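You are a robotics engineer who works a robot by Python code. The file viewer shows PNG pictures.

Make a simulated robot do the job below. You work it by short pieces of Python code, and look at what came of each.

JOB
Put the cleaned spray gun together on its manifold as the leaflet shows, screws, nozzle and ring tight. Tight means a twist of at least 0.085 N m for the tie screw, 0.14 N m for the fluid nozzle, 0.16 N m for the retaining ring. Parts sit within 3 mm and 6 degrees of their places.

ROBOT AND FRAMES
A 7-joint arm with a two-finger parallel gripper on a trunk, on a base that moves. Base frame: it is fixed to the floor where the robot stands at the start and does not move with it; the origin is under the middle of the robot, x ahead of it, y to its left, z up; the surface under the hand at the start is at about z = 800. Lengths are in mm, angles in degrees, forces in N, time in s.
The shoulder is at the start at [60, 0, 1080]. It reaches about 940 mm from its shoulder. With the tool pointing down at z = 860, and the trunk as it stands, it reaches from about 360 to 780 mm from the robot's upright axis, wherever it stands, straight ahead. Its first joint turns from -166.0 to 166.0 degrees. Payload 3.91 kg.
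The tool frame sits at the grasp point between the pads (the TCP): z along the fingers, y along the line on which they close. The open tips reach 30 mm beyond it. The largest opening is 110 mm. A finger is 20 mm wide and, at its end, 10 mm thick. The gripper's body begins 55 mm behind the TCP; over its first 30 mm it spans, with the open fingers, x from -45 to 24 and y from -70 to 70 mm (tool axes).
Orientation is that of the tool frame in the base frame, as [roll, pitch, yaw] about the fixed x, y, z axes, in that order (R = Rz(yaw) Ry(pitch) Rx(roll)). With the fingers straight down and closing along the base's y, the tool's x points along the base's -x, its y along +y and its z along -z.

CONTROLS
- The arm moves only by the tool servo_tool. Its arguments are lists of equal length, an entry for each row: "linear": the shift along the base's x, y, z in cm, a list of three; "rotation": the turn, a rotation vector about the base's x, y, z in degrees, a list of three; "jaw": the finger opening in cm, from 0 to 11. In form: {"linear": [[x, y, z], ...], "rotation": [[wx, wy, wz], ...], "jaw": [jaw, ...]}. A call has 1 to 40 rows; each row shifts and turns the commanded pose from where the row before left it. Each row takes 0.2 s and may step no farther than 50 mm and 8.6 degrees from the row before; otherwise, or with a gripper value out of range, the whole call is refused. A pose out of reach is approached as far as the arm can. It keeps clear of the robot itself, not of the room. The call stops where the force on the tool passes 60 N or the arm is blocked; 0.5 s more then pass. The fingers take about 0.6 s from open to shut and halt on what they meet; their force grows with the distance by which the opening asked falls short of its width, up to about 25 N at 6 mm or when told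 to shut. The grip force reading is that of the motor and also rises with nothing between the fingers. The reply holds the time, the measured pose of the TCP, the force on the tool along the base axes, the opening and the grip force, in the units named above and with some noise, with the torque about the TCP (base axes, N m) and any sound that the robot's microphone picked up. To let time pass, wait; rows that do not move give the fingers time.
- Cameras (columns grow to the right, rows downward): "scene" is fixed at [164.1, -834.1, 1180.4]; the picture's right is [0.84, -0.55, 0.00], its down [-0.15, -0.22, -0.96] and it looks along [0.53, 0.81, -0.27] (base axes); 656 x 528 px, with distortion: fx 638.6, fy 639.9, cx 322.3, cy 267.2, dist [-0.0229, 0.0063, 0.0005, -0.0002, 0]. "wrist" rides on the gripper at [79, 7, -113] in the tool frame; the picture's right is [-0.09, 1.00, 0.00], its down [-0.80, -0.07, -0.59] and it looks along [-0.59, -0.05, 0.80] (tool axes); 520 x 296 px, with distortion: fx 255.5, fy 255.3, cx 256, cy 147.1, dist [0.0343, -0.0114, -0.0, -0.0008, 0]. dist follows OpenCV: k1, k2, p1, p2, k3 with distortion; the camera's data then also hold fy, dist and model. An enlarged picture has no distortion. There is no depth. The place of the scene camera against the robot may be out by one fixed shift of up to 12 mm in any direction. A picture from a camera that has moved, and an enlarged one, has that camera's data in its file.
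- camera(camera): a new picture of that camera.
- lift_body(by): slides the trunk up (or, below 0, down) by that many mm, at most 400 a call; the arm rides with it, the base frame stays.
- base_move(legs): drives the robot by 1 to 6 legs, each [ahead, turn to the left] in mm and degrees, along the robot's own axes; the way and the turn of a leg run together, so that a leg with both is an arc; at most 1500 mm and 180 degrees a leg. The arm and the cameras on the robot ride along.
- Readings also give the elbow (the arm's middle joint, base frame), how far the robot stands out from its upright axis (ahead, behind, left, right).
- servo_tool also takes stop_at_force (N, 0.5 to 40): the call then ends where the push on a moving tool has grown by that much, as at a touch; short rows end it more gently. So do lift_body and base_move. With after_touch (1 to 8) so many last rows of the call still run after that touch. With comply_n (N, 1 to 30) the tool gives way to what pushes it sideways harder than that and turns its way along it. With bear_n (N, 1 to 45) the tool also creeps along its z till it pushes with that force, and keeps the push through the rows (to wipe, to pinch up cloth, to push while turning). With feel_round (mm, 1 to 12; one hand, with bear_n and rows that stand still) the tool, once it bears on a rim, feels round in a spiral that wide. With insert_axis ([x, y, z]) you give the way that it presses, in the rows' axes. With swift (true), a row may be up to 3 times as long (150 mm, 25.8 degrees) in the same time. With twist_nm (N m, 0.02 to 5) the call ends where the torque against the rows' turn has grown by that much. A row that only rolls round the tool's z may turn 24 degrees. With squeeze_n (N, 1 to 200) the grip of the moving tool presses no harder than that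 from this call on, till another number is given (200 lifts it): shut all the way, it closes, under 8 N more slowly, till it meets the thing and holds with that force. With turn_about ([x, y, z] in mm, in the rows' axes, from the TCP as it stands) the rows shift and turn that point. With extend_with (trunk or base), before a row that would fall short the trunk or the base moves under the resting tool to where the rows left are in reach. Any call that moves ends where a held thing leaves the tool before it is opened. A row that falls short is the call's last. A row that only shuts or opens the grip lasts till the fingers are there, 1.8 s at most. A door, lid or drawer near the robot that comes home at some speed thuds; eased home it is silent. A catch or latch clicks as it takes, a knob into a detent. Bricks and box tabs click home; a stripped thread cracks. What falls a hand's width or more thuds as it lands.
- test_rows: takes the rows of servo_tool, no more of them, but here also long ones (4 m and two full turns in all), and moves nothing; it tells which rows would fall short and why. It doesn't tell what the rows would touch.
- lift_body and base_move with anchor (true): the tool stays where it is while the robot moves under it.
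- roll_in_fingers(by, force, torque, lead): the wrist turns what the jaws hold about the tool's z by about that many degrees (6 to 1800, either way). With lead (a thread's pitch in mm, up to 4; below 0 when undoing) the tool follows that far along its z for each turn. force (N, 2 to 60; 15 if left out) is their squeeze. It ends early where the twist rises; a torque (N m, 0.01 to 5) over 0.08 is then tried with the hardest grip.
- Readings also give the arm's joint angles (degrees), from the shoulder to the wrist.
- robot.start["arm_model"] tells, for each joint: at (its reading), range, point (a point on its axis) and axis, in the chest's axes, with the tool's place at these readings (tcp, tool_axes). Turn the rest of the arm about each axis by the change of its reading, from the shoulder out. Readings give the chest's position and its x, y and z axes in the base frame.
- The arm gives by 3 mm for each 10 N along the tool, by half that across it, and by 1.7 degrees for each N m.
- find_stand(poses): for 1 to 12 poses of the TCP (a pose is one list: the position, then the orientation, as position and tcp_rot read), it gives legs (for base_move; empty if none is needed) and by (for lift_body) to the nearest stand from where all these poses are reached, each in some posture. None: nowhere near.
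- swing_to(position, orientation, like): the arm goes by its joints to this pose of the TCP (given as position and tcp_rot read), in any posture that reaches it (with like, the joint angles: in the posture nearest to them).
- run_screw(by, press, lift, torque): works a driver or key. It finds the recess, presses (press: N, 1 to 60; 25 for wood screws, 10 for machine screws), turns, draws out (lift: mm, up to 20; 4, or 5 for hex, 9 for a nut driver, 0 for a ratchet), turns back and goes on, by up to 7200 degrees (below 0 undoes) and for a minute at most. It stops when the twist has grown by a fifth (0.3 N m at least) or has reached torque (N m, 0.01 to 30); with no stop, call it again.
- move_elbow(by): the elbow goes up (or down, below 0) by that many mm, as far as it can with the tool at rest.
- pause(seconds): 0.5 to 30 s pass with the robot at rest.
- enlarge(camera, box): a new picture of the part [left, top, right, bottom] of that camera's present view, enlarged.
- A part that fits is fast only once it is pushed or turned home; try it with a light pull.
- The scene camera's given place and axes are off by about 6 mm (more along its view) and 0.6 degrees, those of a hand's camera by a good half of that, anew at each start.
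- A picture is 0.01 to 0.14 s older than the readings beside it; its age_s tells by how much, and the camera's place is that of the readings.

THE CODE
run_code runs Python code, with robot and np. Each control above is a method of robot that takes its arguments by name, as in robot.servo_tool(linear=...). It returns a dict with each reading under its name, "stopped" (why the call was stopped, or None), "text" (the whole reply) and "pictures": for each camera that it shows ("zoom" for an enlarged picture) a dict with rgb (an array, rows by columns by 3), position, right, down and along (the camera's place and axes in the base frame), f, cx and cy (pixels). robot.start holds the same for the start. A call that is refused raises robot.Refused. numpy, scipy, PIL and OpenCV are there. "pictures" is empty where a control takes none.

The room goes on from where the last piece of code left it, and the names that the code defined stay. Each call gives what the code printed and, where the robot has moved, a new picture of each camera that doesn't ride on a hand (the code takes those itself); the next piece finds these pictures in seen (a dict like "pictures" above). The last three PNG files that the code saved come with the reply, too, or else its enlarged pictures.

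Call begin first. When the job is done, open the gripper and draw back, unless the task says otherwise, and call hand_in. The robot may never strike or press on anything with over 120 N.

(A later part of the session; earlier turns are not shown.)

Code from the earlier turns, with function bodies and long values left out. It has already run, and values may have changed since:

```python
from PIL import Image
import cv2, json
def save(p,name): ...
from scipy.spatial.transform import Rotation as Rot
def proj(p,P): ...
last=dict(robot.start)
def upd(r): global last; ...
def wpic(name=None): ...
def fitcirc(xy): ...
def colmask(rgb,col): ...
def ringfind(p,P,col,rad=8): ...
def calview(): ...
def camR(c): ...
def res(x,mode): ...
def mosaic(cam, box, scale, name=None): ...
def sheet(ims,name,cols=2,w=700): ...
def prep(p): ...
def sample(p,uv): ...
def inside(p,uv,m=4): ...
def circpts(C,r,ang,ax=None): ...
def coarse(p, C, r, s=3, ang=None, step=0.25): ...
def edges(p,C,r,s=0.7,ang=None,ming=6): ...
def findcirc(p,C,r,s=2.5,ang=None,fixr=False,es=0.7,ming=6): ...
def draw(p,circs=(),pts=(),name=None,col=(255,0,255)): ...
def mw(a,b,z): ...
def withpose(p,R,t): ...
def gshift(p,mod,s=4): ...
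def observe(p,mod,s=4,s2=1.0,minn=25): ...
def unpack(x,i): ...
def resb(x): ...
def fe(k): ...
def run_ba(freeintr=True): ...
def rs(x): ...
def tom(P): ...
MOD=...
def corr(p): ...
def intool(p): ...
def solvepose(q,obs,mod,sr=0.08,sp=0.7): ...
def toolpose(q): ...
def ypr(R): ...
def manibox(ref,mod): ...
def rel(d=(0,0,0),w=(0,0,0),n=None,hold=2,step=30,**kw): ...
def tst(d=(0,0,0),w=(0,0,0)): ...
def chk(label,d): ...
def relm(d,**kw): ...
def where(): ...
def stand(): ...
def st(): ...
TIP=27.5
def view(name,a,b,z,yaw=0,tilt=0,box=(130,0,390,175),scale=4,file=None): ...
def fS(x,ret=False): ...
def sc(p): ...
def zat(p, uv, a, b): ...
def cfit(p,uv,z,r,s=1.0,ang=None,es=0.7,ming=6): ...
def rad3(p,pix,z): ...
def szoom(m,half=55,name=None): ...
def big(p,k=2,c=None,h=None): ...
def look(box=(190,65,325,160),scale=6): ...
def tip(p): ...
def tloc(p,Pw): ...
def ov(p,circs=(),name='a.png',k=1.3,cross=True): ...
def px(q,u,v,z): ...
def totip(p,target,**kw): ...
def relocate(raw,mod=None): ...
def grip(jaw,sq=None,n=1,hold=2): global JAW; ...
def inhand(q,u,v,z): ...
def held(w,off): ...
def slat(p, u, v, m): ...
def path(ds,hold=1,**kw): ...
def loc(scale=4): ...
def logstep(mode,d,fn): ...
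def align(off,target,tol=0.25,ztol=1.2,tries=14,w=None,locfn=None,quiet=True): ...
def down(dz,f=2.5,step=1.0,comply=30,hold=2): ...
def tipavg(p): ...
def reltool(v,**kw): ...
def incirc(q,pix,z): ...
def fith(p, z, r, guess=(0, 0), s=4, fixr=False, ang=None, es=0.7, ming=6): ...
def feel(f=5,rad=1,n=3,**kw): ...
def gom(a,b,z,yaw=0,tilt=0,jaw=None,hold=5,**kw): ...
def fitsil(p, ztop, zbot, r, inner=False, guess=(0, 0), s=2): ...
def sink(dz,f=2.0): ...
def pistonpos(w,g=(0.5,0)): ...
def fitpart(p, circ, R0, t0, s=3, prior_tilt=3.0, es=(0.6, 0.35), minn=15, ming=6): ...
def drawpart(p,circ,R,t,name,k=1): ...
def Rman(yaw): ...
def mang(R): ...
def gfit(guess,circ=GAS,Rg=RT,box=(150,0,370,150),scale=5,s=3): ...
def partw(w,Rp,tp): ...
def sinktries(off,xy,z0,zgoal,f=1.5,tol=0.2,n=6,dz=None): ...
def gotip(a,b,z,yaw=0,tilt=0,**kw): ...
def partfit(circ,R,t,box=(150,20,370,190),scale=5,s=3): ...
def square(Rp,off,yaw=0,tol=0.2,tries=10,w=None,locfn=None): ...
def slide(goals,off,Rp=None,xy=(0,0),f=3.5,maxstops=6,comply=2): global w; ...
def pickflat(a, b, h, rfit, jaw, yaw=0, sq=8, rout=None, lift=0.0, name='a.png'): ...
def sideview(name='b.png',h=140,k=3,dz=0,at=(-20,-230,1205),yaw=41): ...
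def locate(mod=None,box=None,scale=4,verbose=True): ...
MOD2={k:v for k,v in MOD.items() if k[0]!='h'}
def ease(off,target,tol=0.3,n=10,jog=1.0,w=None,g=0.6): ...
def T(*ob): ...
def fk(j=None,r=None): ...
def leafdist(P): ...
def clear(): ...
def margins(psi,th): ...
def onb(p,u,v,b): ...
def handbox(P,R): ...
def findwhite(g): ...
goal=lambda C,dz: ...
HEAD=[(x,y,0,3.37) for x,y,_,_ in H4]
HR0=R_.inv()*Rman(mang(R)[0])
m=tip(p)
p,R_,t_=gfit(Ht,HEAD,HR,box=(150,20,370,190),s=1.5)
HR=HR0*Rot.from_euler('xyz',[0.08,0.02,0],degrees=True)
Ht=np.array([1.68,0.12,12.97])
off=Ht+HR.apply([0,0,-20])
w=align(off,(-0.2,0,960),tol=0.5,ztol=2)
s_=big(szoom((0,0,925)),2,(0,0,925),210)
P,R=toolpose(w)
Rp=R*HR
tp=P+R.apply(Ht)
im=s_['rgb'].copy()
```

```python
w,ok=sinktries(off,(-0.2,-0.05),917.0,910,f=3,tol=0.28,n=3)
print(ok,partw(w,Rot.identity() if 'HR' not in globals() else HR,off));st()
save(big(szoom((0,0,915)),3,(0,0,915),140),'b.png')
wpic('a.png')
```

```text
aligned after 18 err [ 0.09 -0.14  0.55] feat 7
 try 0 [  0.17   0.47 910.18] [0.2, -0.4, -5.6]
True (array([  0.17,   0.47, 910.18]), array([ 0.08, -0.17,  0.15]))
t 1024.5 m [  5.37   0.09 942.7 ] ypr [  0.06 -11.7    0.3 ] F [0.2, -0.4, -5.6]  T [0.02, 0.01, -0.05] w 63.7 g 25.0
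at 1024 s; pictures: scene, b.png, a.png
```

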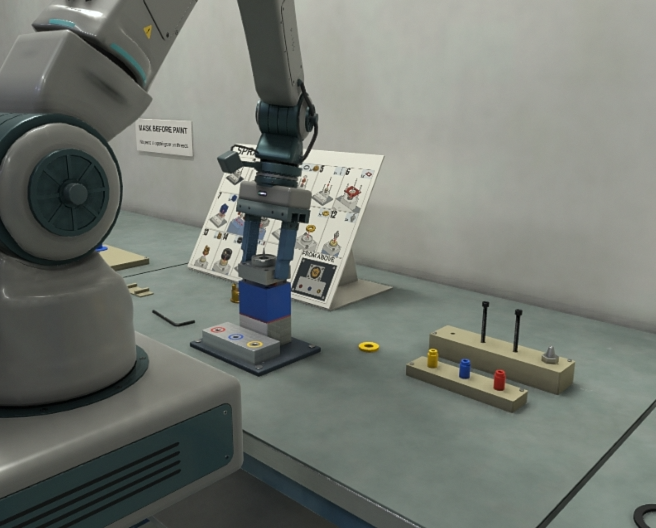

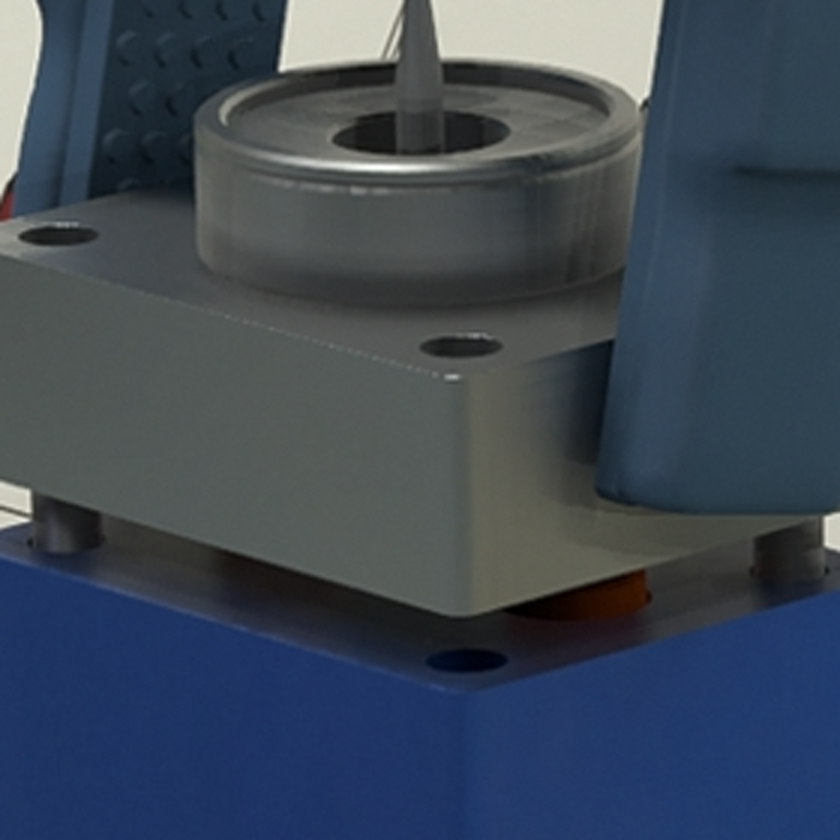

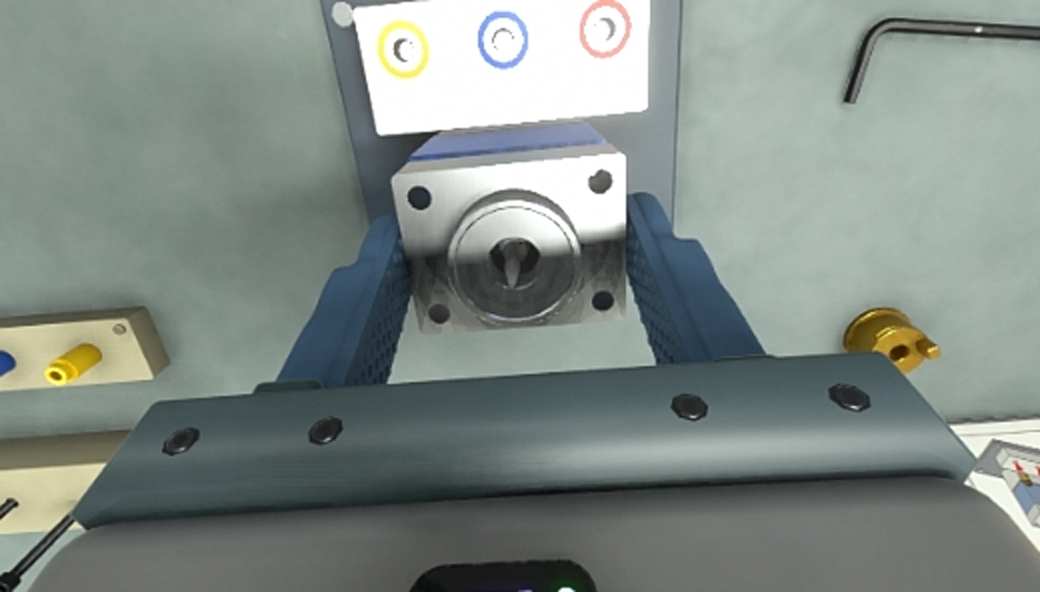

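```python
ok=slide([908.0,906.0,903.5],off,HR,xy=(-0.3,-0.1),f=3.5)
print(ok,partw(w,HR,off));st()
save(big(szoom((0,0,910)),3,(0,0,910),140),'b.png')
```

```text
(array([  0.22,  -0.17, 907.14]), array([ 0.07, -0.1 ,  0.1 ])) [-0.3, 0.0, -5.7] 7
(array([ -0.41,  -0.28, 906.32]), array([ 0.05, -0.08,  0.2 ])) [0.5, 1.6, -5.3] 7
STOPPED stopped in row 5: the force on the tool changed by as much as was asked; the commanded pos
(array([ -0.08,  -0.02, 904.09]), array([ 0.09, -0.18,  0.16])) [0.2, -0.1, -5.9] 7
True (array([ -0.08,  -0.02, 904.09]), array([ 0.09, -0.18,  0.16]))
t 1028.0 m [  4.52   0.41 936.8 ] ypr [  0.06 -11.8    0.2 ] F [0.2, -0.1, -5.9] [-0.79, 0.97, -4.22] T [0.03, -0.03, 0.02] w 63.7 g 25.7 stopped in row 5: the force on the tool changed by as much as was asked; the commanded pose now lies on the row's line, as far along as the tool got
at 1028 s; pictures: scene, b.png
```

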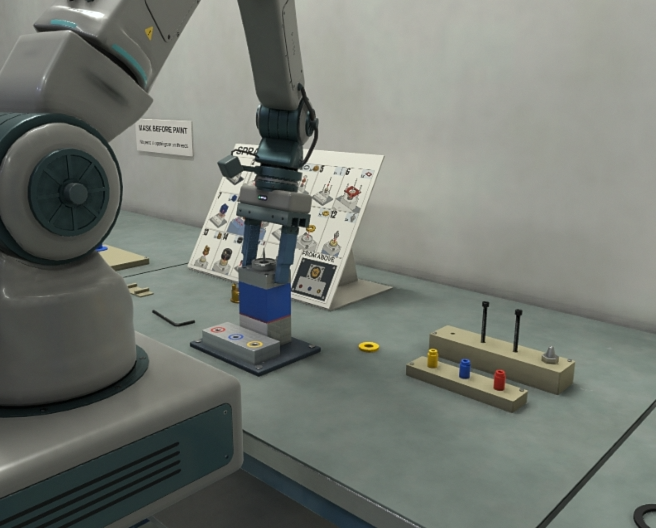

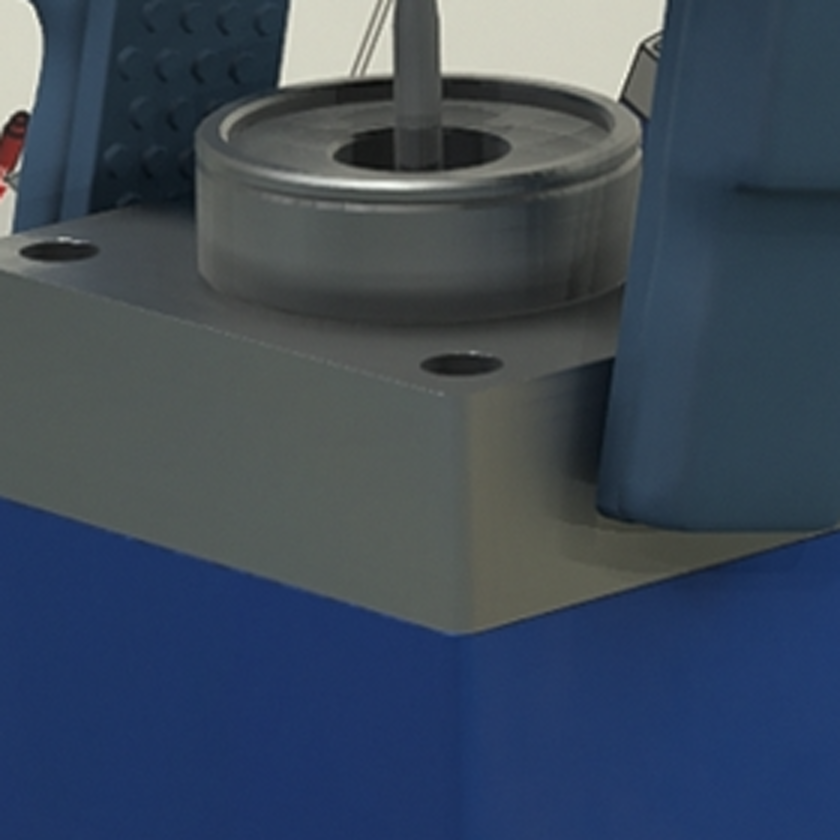

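```python
sink(2.5,5);upd(robot.pause(seconds=0.5));w=loc();print(partw(w,HR,off));st()
if last['mean force'][2]>3: upd(robot.lift_body(by=0.8));upd(robot.pause(seconds=0.5));w=loc();print(partw(w,HR,off));st()
```

```text
STOPPED the force on the tool changed by as much as was asked; the commanded pose is now
(array([  0.  ,   0.23, 904.08]), array([ 0.09, -0.18,  0.16]))
t 1029.5 m [  4.59   0.7  936.8 ] ypr [  0.06 -11.8    0.2 ] F [0.3, -0.6, -5.8] [-0.08, 0.09, -5.36] T [0.0, -0.01, 0.0] w 63.7 g 25.1
at 1030 s; pictures: scene, 4468_zoom.png, 4469_zoom.png, 4470_zoom.png
```

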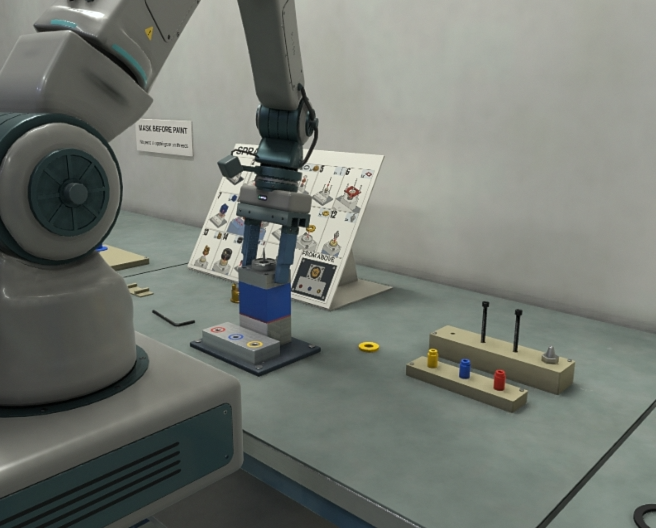

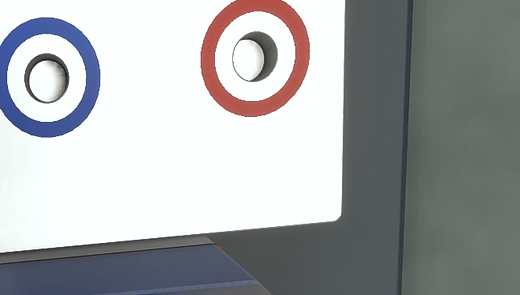

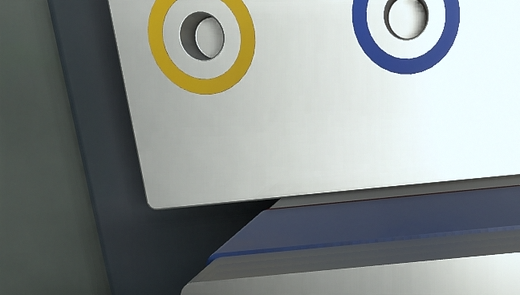

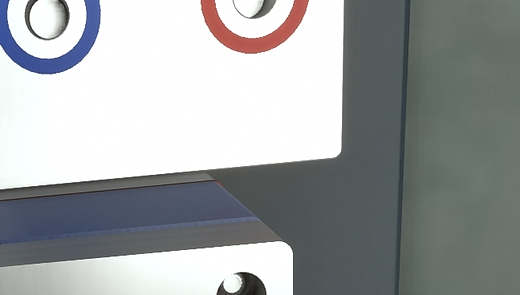

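```python
grip(7.8,hold=3);w=loc();st()
relm((0,0,20),step=8,hold=2);w1=loc()
p=look((190,65,325,175),5)
relm((0,0,50),step=20,hold=4);st()
w=locate(MOD2,box=(170,20,350,170),scale=5)
ov(w,[(-18,-25,924,3.35),(18,25,924,3.35),(-18,25,924,3.35),(18,-25,924,3.35),(0,0,934,7.5),(0,0,936,18)],'a.png',k=1.2)
save(big(szoom((0,0,910)),2,(0,0,905),220),'b.png')
```

```text
t 1030.7 m [  4.71   0.77 936.7 ] ypr [  0.06 -11.8    0.2 ] F [1.1, -0.4, 0.5] [0.16, -0.03, -1.06] T [-0.02, -0.01, -0.04] w 78.0 g 0.0 
t 1033.3 m [   5.27    0.12 1007.6 ] ypr [  0.06 -11.8    0.2 ] F [-0.7, 0.4, -0.7] [-0.32, 0.0, 0.0] T [0.01, 0.0, 0.0] w 78.0 g 0.1 
loc [   4.22   -0.23 1007.19] [ 13.81 -11.77   0.27] e [ 0.03  0.01  0.02 -0.35 -0.8  -0.47] rms 0.05 ['yo', 'bo', 'yi', 'bi', 'rv3', 'rv4']
at 1033 s; pictures: scene, a.png, b.png
```

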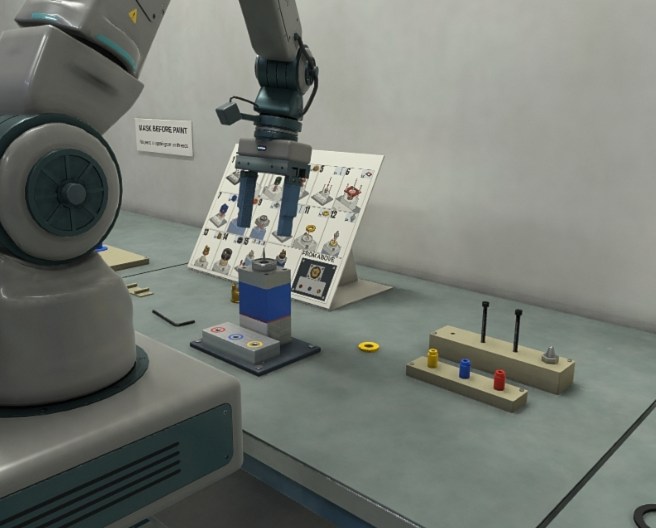

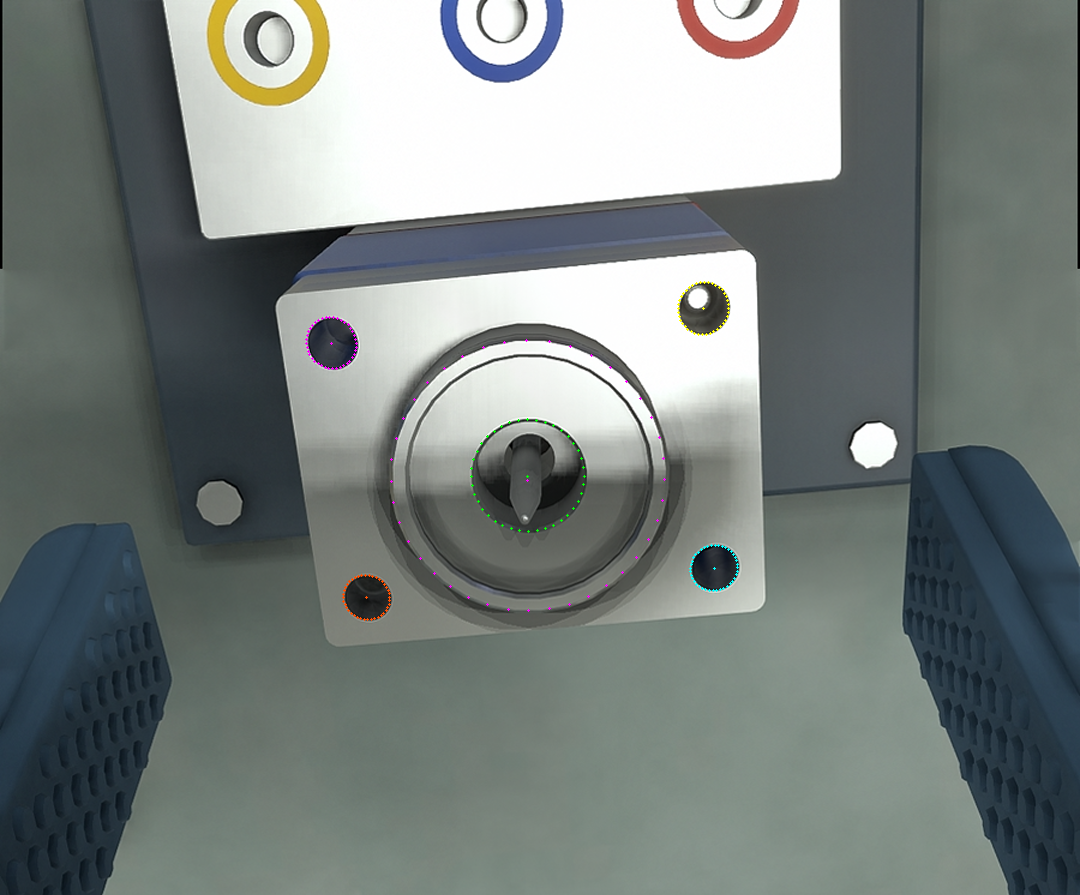

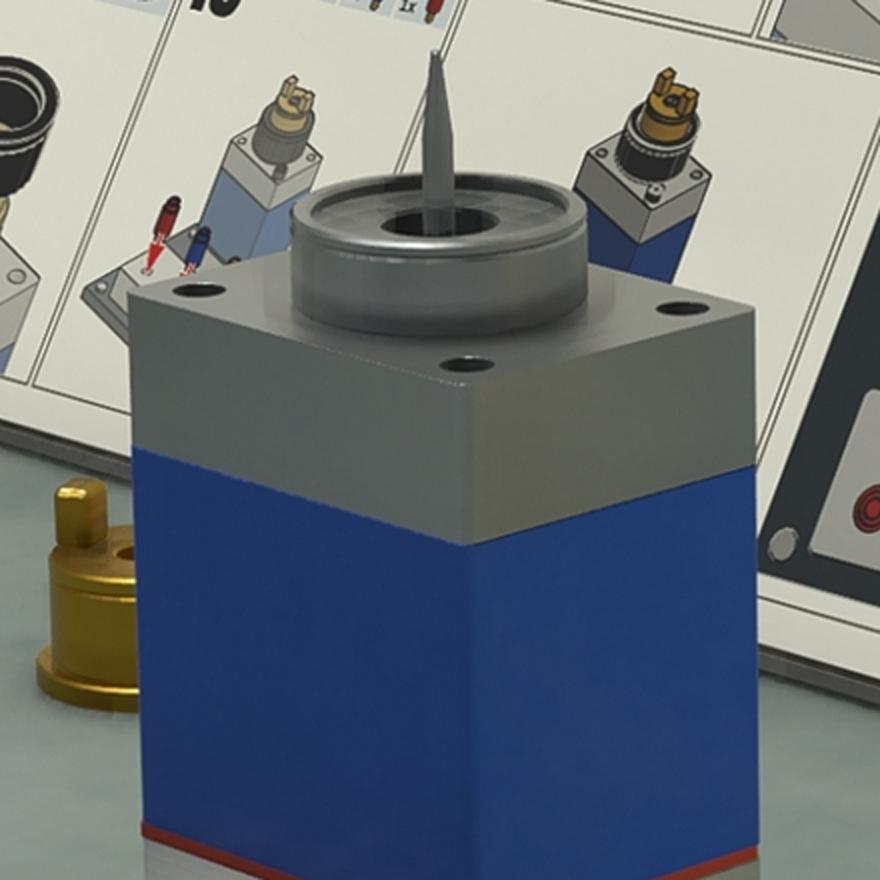

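```python
ZH=924.05
def reg(w,cs,s=1.0):
    out={}
    for k,c in cs.items():
        o=findcirc(w,mw(*c[:3]),c[3],s)
        if o: out[k]=np.r_[tom(o['C']),o['r'],o['n'],o['sd']];print(k,out[k])
    return out
HC={'A':(-18,-25,ZH,3.35),'B':(18,25,ZH,3.35),'C':(-18,25,ZH,3.35),'D':(18,-25,ZH,3.35),'T':(0,0,ZH+10,7.5),'Ri':(0,0,ZH+12,16),'Ro':(0,0,ZH+12,17.6)}
w=locate(MOD2,box=(160,0,360,170),scale=5);R1=reg(w,HC)
gom(-15,0,1010,0,0);w=locate(MOD2,box=(160,0,360,170),scale=5);R2=reg(w,HC);ov(w,[],'a.png',k=1)
gom(-45,0,1020,0,0);w=locate(MOD2,box=(160,20,360,190),scale=5);R3=reg(w,HC);ov(w,[],'b.png',k=1)
import os;print([f for f in os.listdir('.') if not f[0].isdigit()])
```

```text
loc [   4.31   -0.15 1007.11] [ 13.81 -11.8    0.25] e [ 0.    0.04  0.02 -0.23 -0.63 -0.53] rms 0.05 ['yo', 'bo', 'ro', 'yi', 'bi', 'ri', 'rv1', 'rv3', 'rv4']
A [-17.87 -24.77 924.05   3.39  60.     0.02]
B [ 18.04  25.21 924.05   3.37  60.     0.02]
C [-17.93  25.16 924.05   3.38  60.     0.02]
D [ 18.11 -24.74 924.05   3.38  60.     0.02]
T [  0.1    0.21 934.05   7.66  60.     0.03]
Ri [  0.32   0.26 936.05  16.16  48.     0.07]
Ro [  0.2    0.25 936.05  18.03  54.     0.08]
loc [ -15.26    0.7  1008.88] [13.87 -0.08  0.33] e [-0.1  -0.    0.01 -0.5  -0.3   0.26] rms 0.04 ['yo', 'bo', 'ro', 'yi', 'bi', 'ri', 'rv3', 'rv4']
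A [-18.01 -24.89 924.05   3.38  60.     0.02]
B [ 17.91  25.1  924.05   3.36  60.     0.03]
C [-18.06  25.04 924.05   3.37  60.     0.02]
D [ 17.98 -24.85 924.05   3.36  60.     0.03]
T [ -0.03   0.09 934.05   7.65  54.     0.02]
Ri [ -0.5    0.1  936.05  15.97  43.     0.07]
Ro [  0.6   -0.51 936.05  17.15  30.     0.07]
loc [ -43.97    1.12 1018.45] [13.87 -0.11 -0.42] e [-0.02 -0.05 -0.03  0.21  0.23 -0.44] rms 0.04 ['yo', 'bo', 'ro', 'yi', 'bi', 'ri', 'rv3', 'rv4']
A [-18.03 -24.83 924.05   3.36  60.     0.03]
B [ 17.89  25.17 924.05   3.35  60.     0.04]
C [-18.1   25.11 924.05   3.37  60.     0.03]
D [ 17.94 -24.8  924.05   3.36  60.     0.03]
T [ -0.05   0.15 934.05   7.64  55.     0.04]
Ri [ -0.58   0.16 936.05  15.96  41.     0.06]
Ro [ -1.39   0.08 936.05  17.43  29.     0.09]
['now.json', '.link', 'leaf.png', '.new', 'a.png', '.mark', 'c.png', 'w.png', '.shown', 'printed.txt', 'pics', 'b.png']
at 1036 s; pictures: scene, a.png, b.png
```

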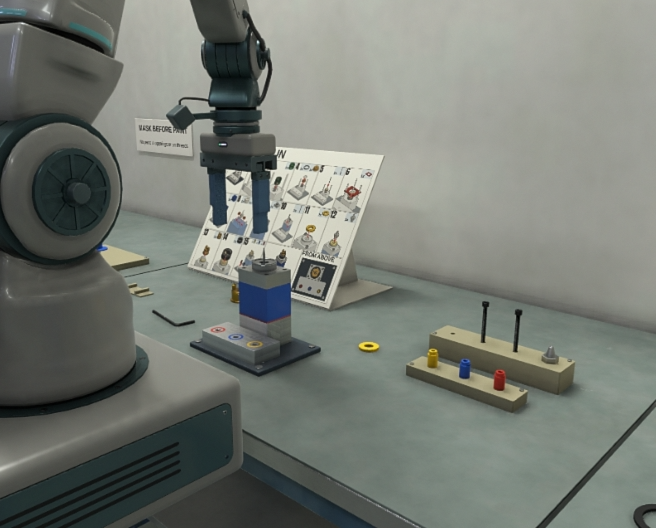

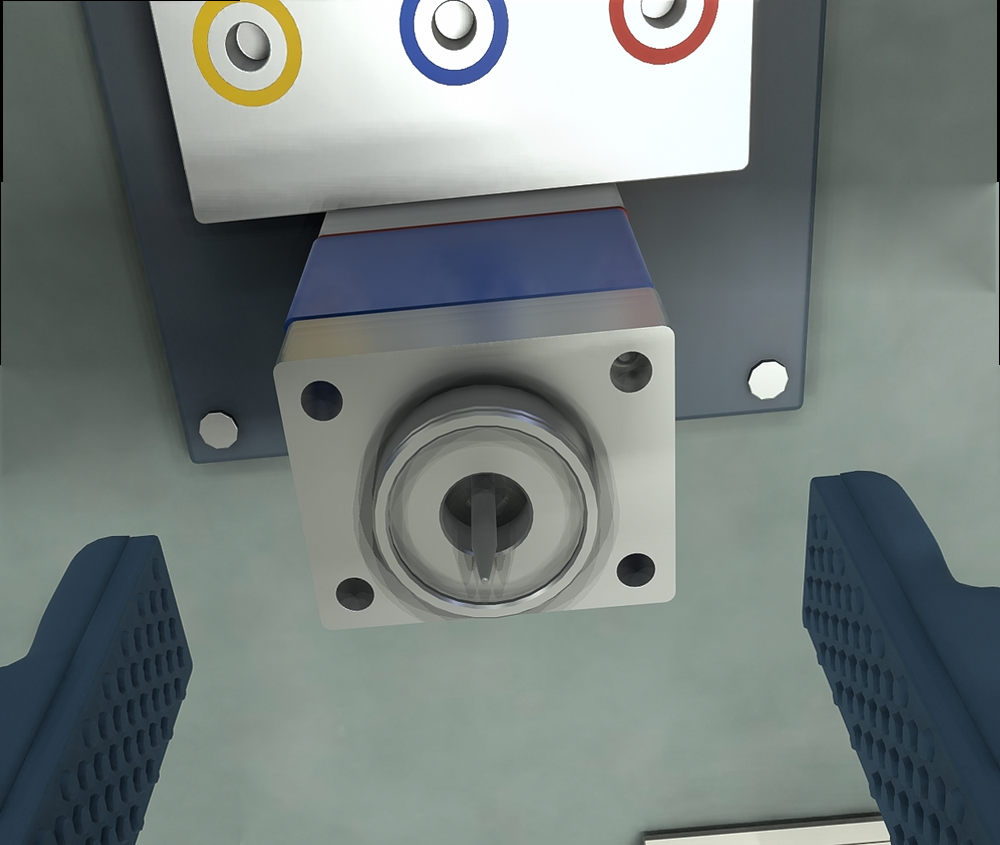

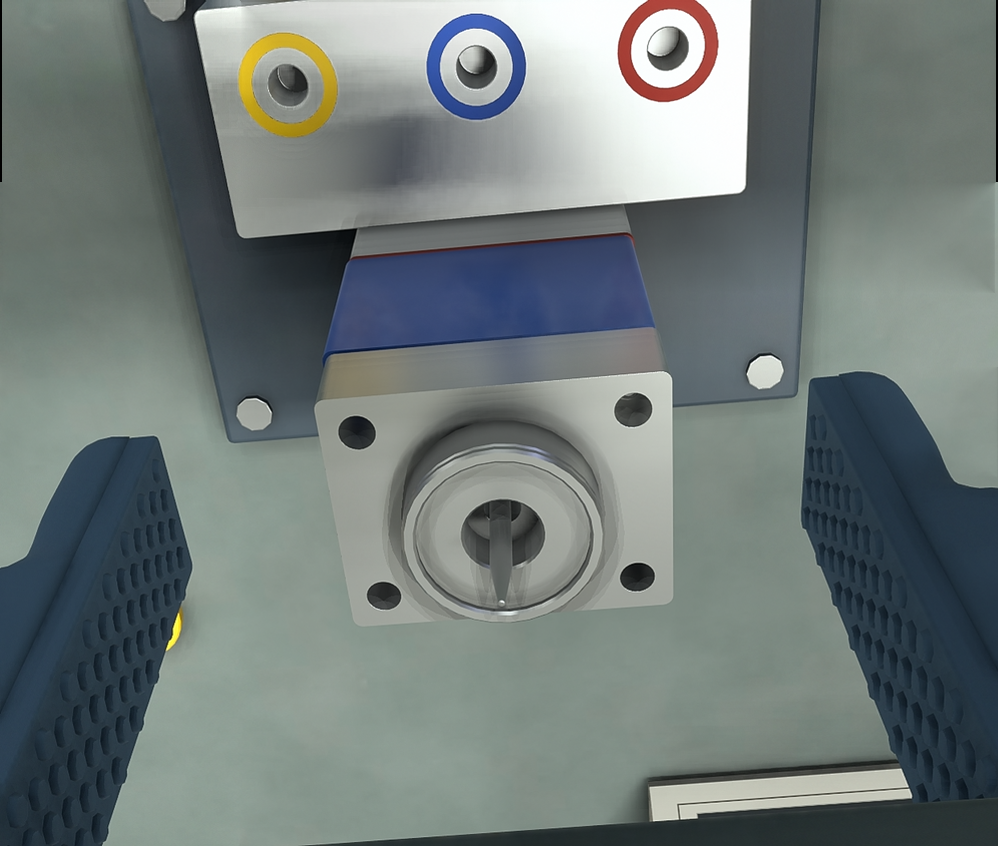

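```python
HM={'A':(-17.98,-24.85,ZH,3.37),'B':(17.97,25.15,ZH,3.36),'C':(-18.02,25.1,ZH,3.37),'D':(18.0,-24.82,ZH,3.37),'T':(0,0.15,ZH+10,7.65)}
print(os.getcwd(),Image.open('leaf.png').size,Image.open('c.png').size)
gom(100,-300,1000,0,0)
p=look((180,40,340,200),4);save(p,'a.png')
s=mosaic('scene',(170,135,400,320),5);save(s,'b.png')
s=mosaic('scene',(400,290,590,420),6);save(s,'c.png')
```

```text
/workdir/runs/start0 (656, 527) (1040, 592)
at 1039 s; pictures: scene, a.png, b.png, c.png
```

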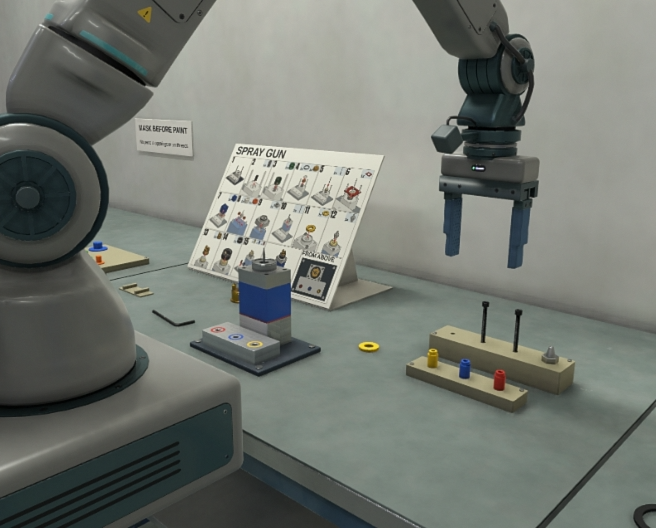

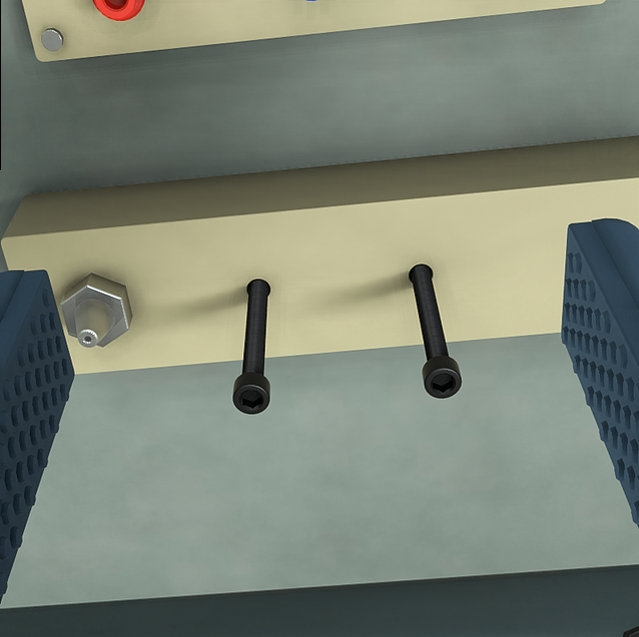

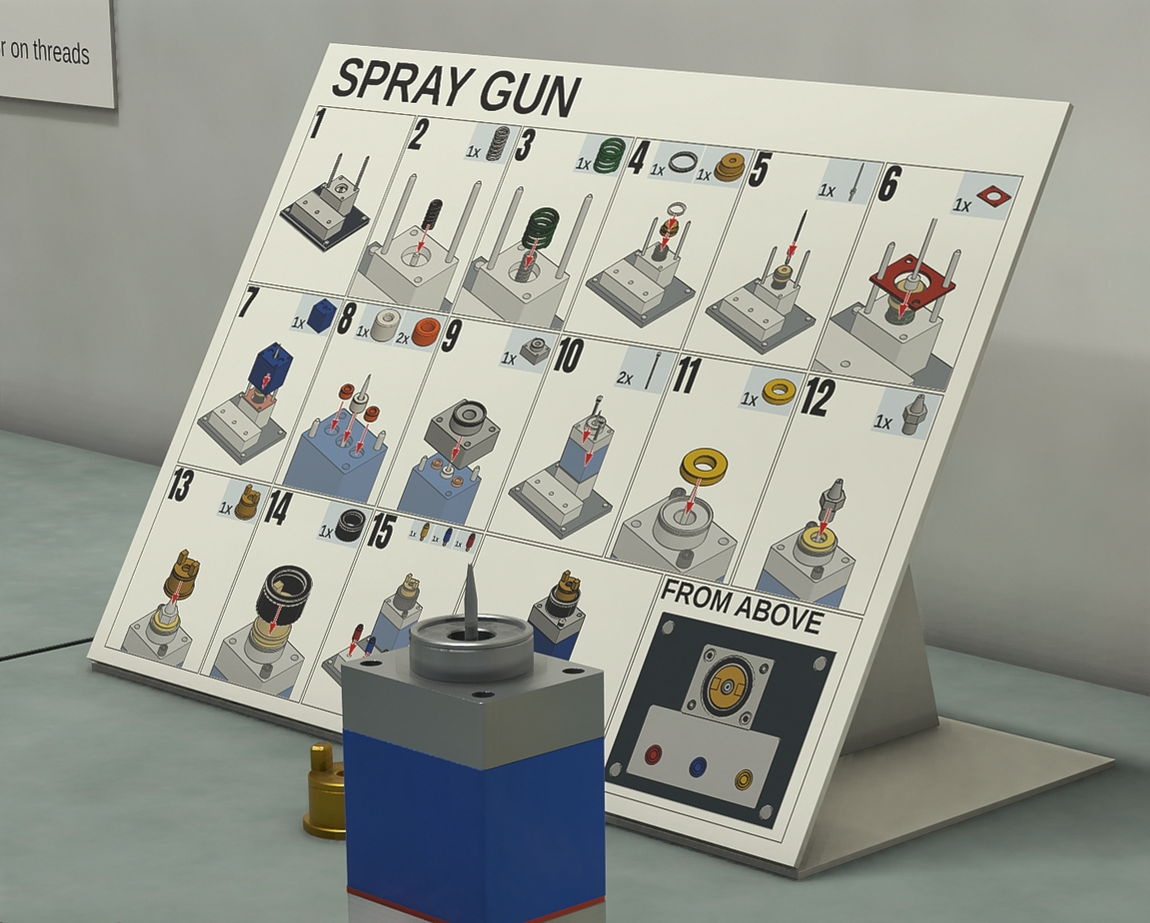

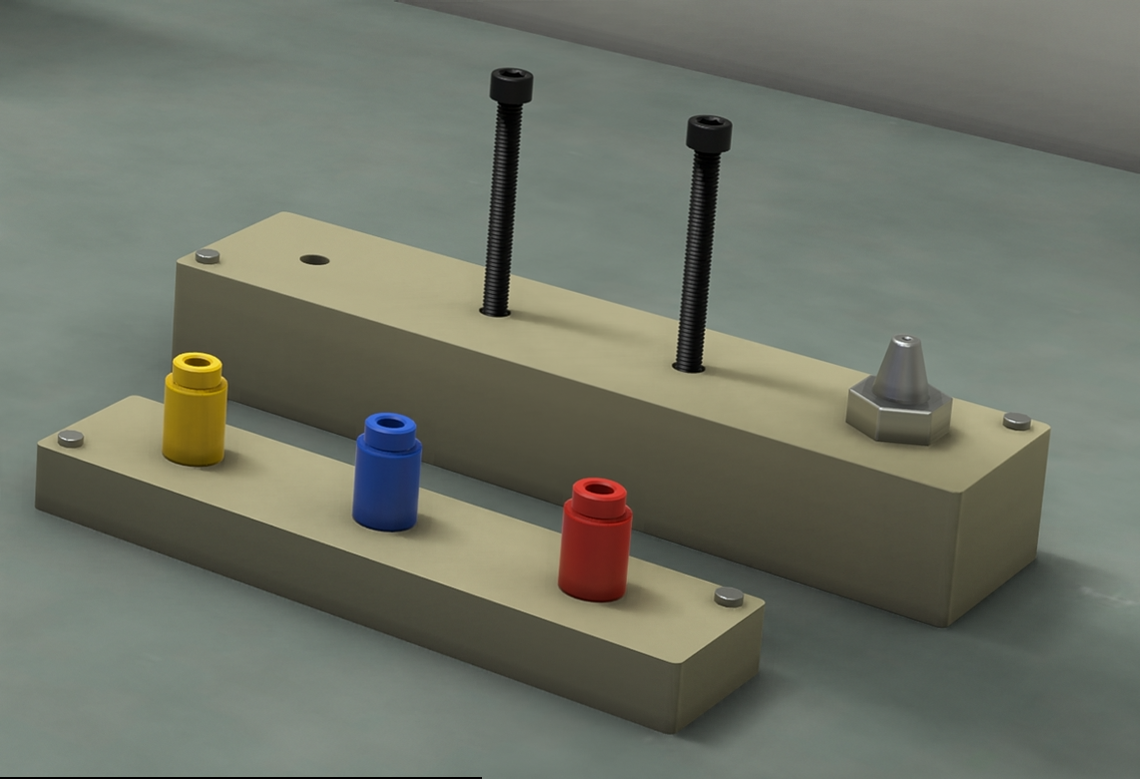

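```python
gom(169.5,-275,893.5+TIP+25,0,jaw=3.0);p=look();zt=tipavg(p)[2];print(tipavg(p),tip(p))
f=fith(p,TIP+zt-893.5,4.6,s=4);print(f);save(p,'a.png')
save(big(szoom((169.5,-275,895)),3,(169.5,-275,900),140),'b.png');st()
```

```text
[ 165.5  -275.17  922.26] [ 165.43 -275.27  922.35]
[-3.98  1.06 56.26  4.89 52.    0.03]
t 1040.7 m [ 165.6  -275.04  949.6 ] ypr [ 0.16 -0.1   0.1 ] F [-0.3, -0.4, -0.1] [0.14, 0.16, -0.13] T [0.0, 0.01, 0.0] w 30.5 g 0.2
at 1041 s; pictures: scene, a.png, b.png
```

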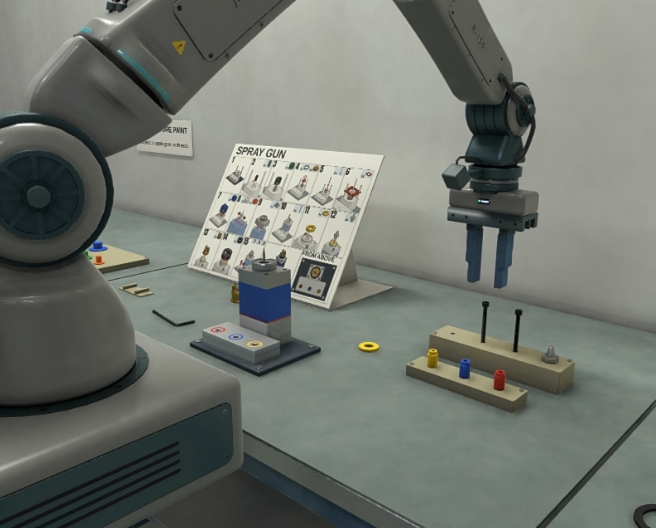

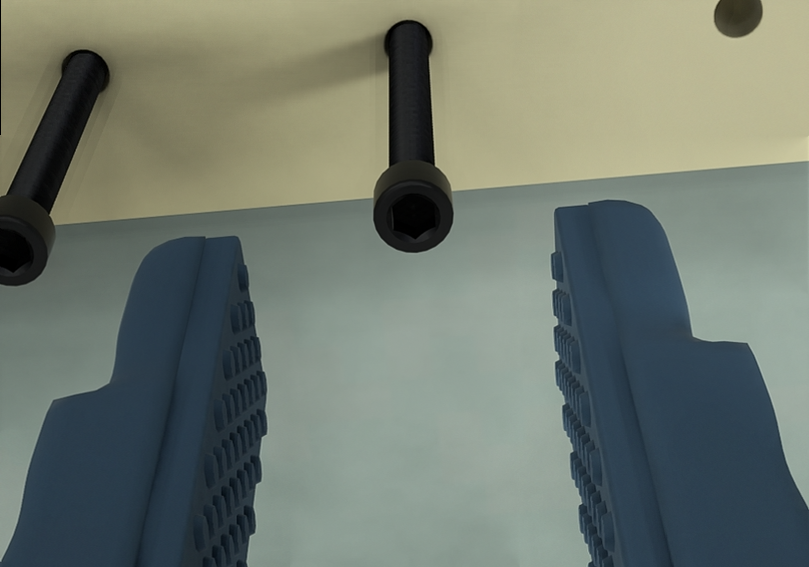

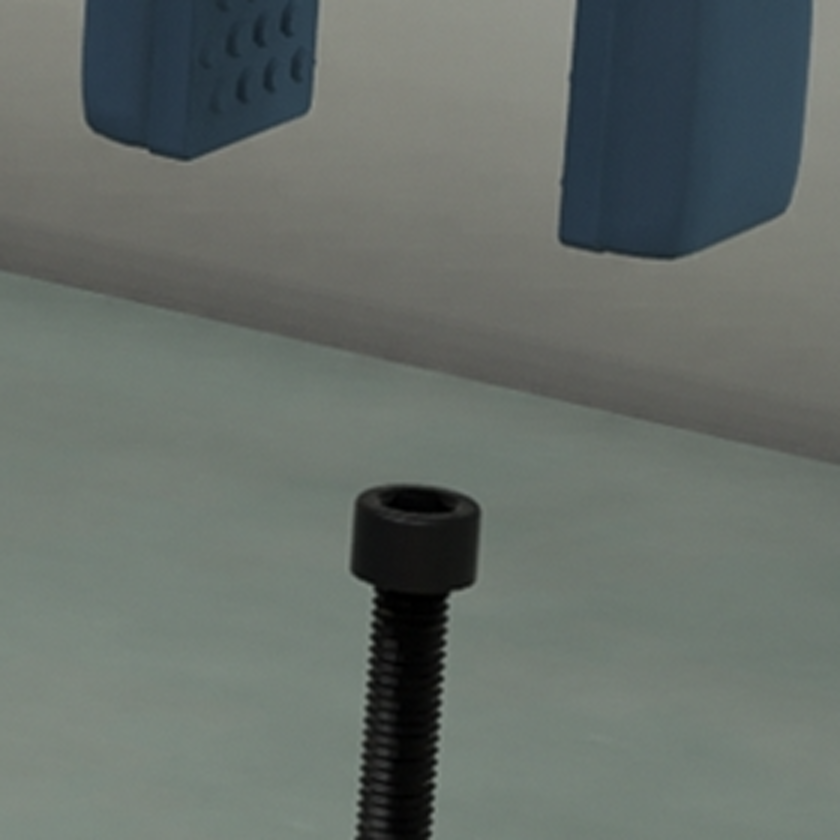

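```python
ZS=893.5
def hfit(p,z,guess=(0,0),s=3):
    # far half of the head's outline (clean silhouette)
    return fith(p,z+0.5,5.0,guess=guess,s=s,ang=np.radians(np.linspace(95,265,40)),ming=4)
reltool([f[0],f[1],zt-ZS-4],hold=4,step=8);p=look();zt=tipavg(p)[2];f=hfit(p,TIP+zt-ZS);print(tipavg(p),f)
reltool([f[0],f[1],zt-(ZS-8.5)],hold=4,step=3,stop_at_force=3);p=look();zt=tipavg(p)[2];f=hfit(p,TIP+zt-ZS);print(tipavg(p),f);st()
save(p,'a.png');save(big(szoom((169.5,-275,895)),3,(169.5,-275,890),140),'b.png')
```

```text
[ 172.3  -274.33  896.96] [ 2.08 -0.68 31.46  4.85 40.    0.02]
[ 170.18 -273.98  884.41] [ 0.32 -0.47 18.91  4.87 40.    0.02]
t 1044.4 m [ 169.82 -274.22  911.6 ] ypr [ 0.16 -0.1   0.1 ] F [-0.3, -0.9, 0.4] [-0.18, -0.1, 0.05] T [-0.02, 0.02, -0.01] w 30.5 g 0.1
at 1044 s; pictures: scene, a.png, b.png
```

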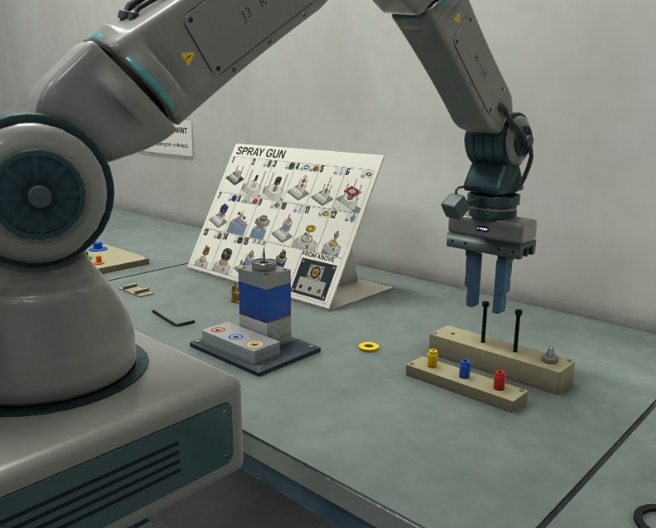

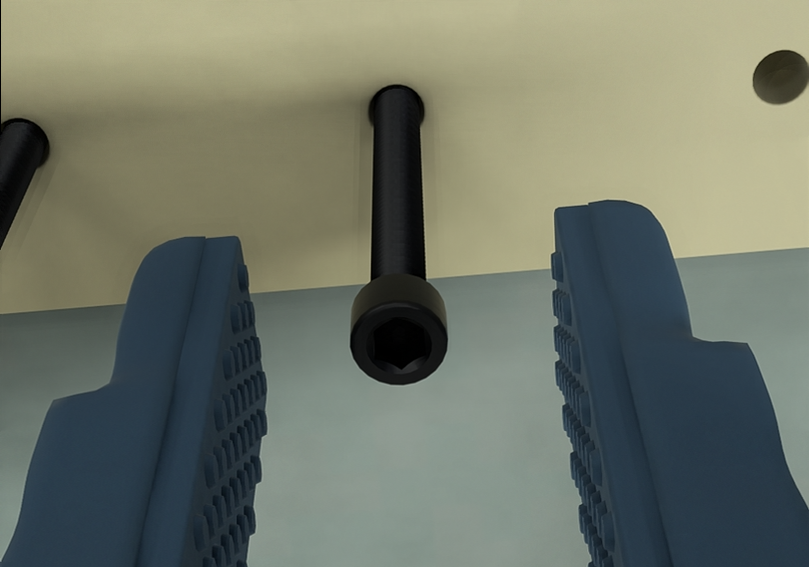

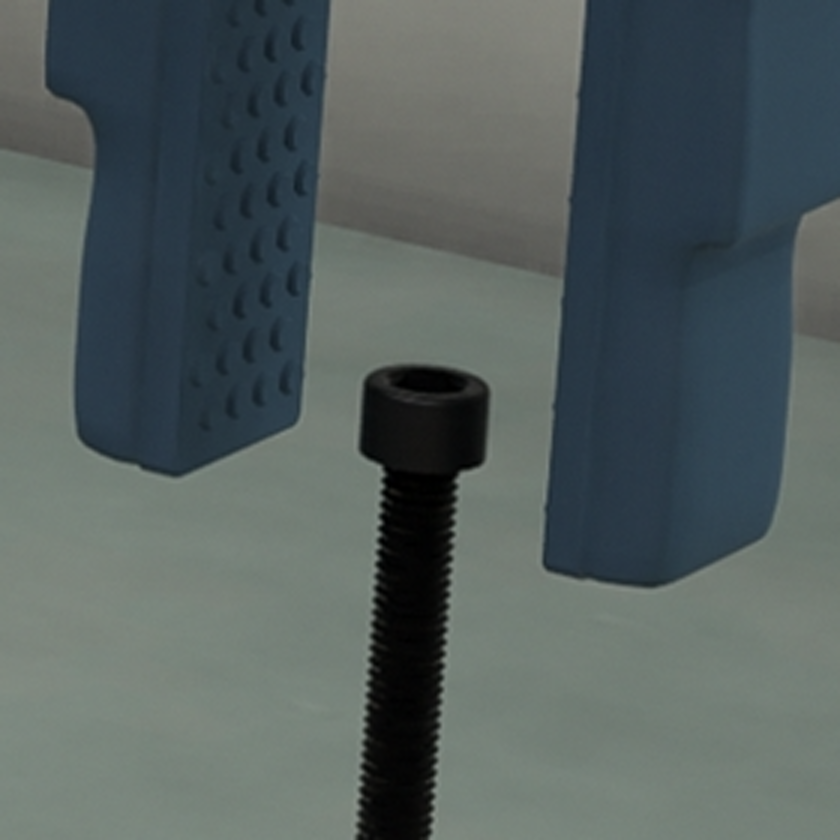

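```python
grip(1.6,hold=0);grip(0,sq=15,hold=3);st();p=look();f=hfit(p,TIP+884.4-ZS);print(f)
r=path([(0,0,3)]*12,hold=2,stop_at_force=6);st()
p=look((190,30,325,160));f=hfit(p,TIP+884.4-ZS);print(f)
save(p,'a.png');save(big(szoom((169.5,-275,880),60),1.5,(169.5,-275,880),280),'b.png')
```

```text
t 1046.4 m [ 170.03 -274.17  911.4 ] ypr [ 0.16 -0.2   0.1 ] F [-0.8, 0.0, -0.8] [-0.06, 0.13, 0.11] T [-0.02, -0.02, -0.03] w 8.7 g 17.1 
[ 0.23  0.09 18.9   4.69 35.    0.05]
t 1049.4 m [ 171.07 -272.88  949.  ] ypr [ 0.16 -0.1   0.1 ] F [-0.3, -0.7, -0.1] [0.01, 0.16, -0.03] T [-0.01, 0.07, -0.01] w 8.7 g 17.8 
[ 0.19  0.07 18.9   4.65 34.    0.05]
at 1049 s; pictures: scene, a.png, b.png
```

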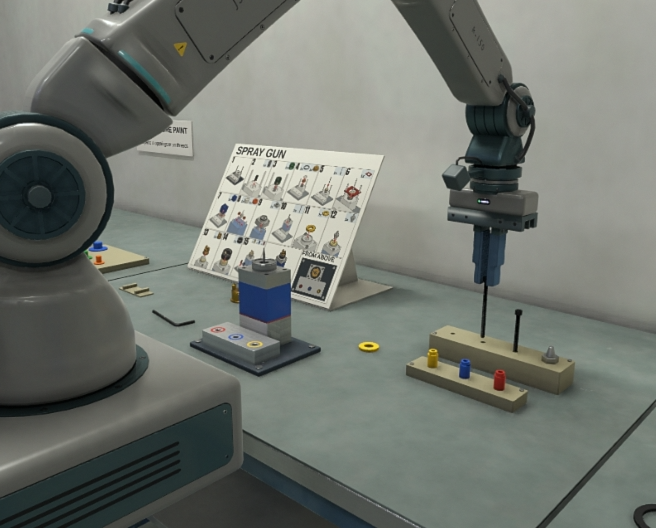

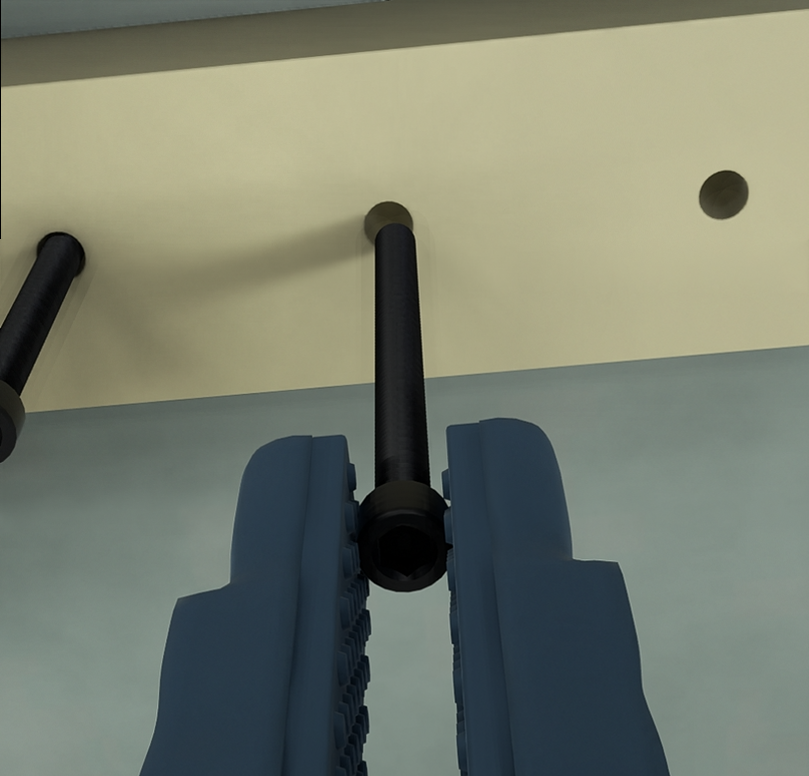

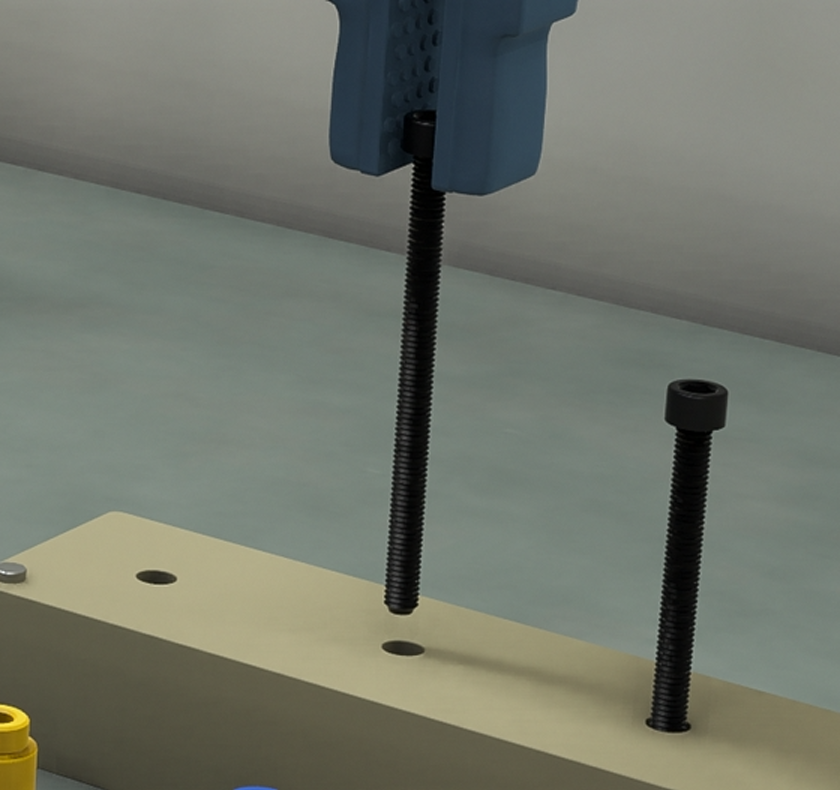

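```python
relm((0,0,150),step=30,hold=0)
gom(-18,-25,1100,0,0);gom(-18,-25,ZH+110+10,0,0,step=15)
HM4={k:HM[k] for k in 'ABCD'}
LMOD={**MOD2,**{k:HM[k] for k in 'BCDT'}};LBOX=(190,20,360,150)
w=locate(LMOD,box=LBOX,scale=5);st()
s=szoom((-18,-25,965),55);save(w,'a.png');save(big(s,1.5),'b.png')
```

```text
loc [ -17.09  -23.93 1042.79] [13.83  0.11 -0.06] e [-0.05  0.    0.   -0.5   0.33 -0.15] rms 0.03 ['rv3', 'rv4', 'B', 'C', 'T']
t 1055.5 m [ -16.8   -23.21 1043.  ] ypr [ 0.06  0.1  -0.1 ] F [-0.6, 0.6, 0.2] [0.01, 0.09, -0.13] T [0.03, -0.01, 0.03] w 8.7 g 17.2 
at 1056 s; pictures: scene, a.png, b.png
```

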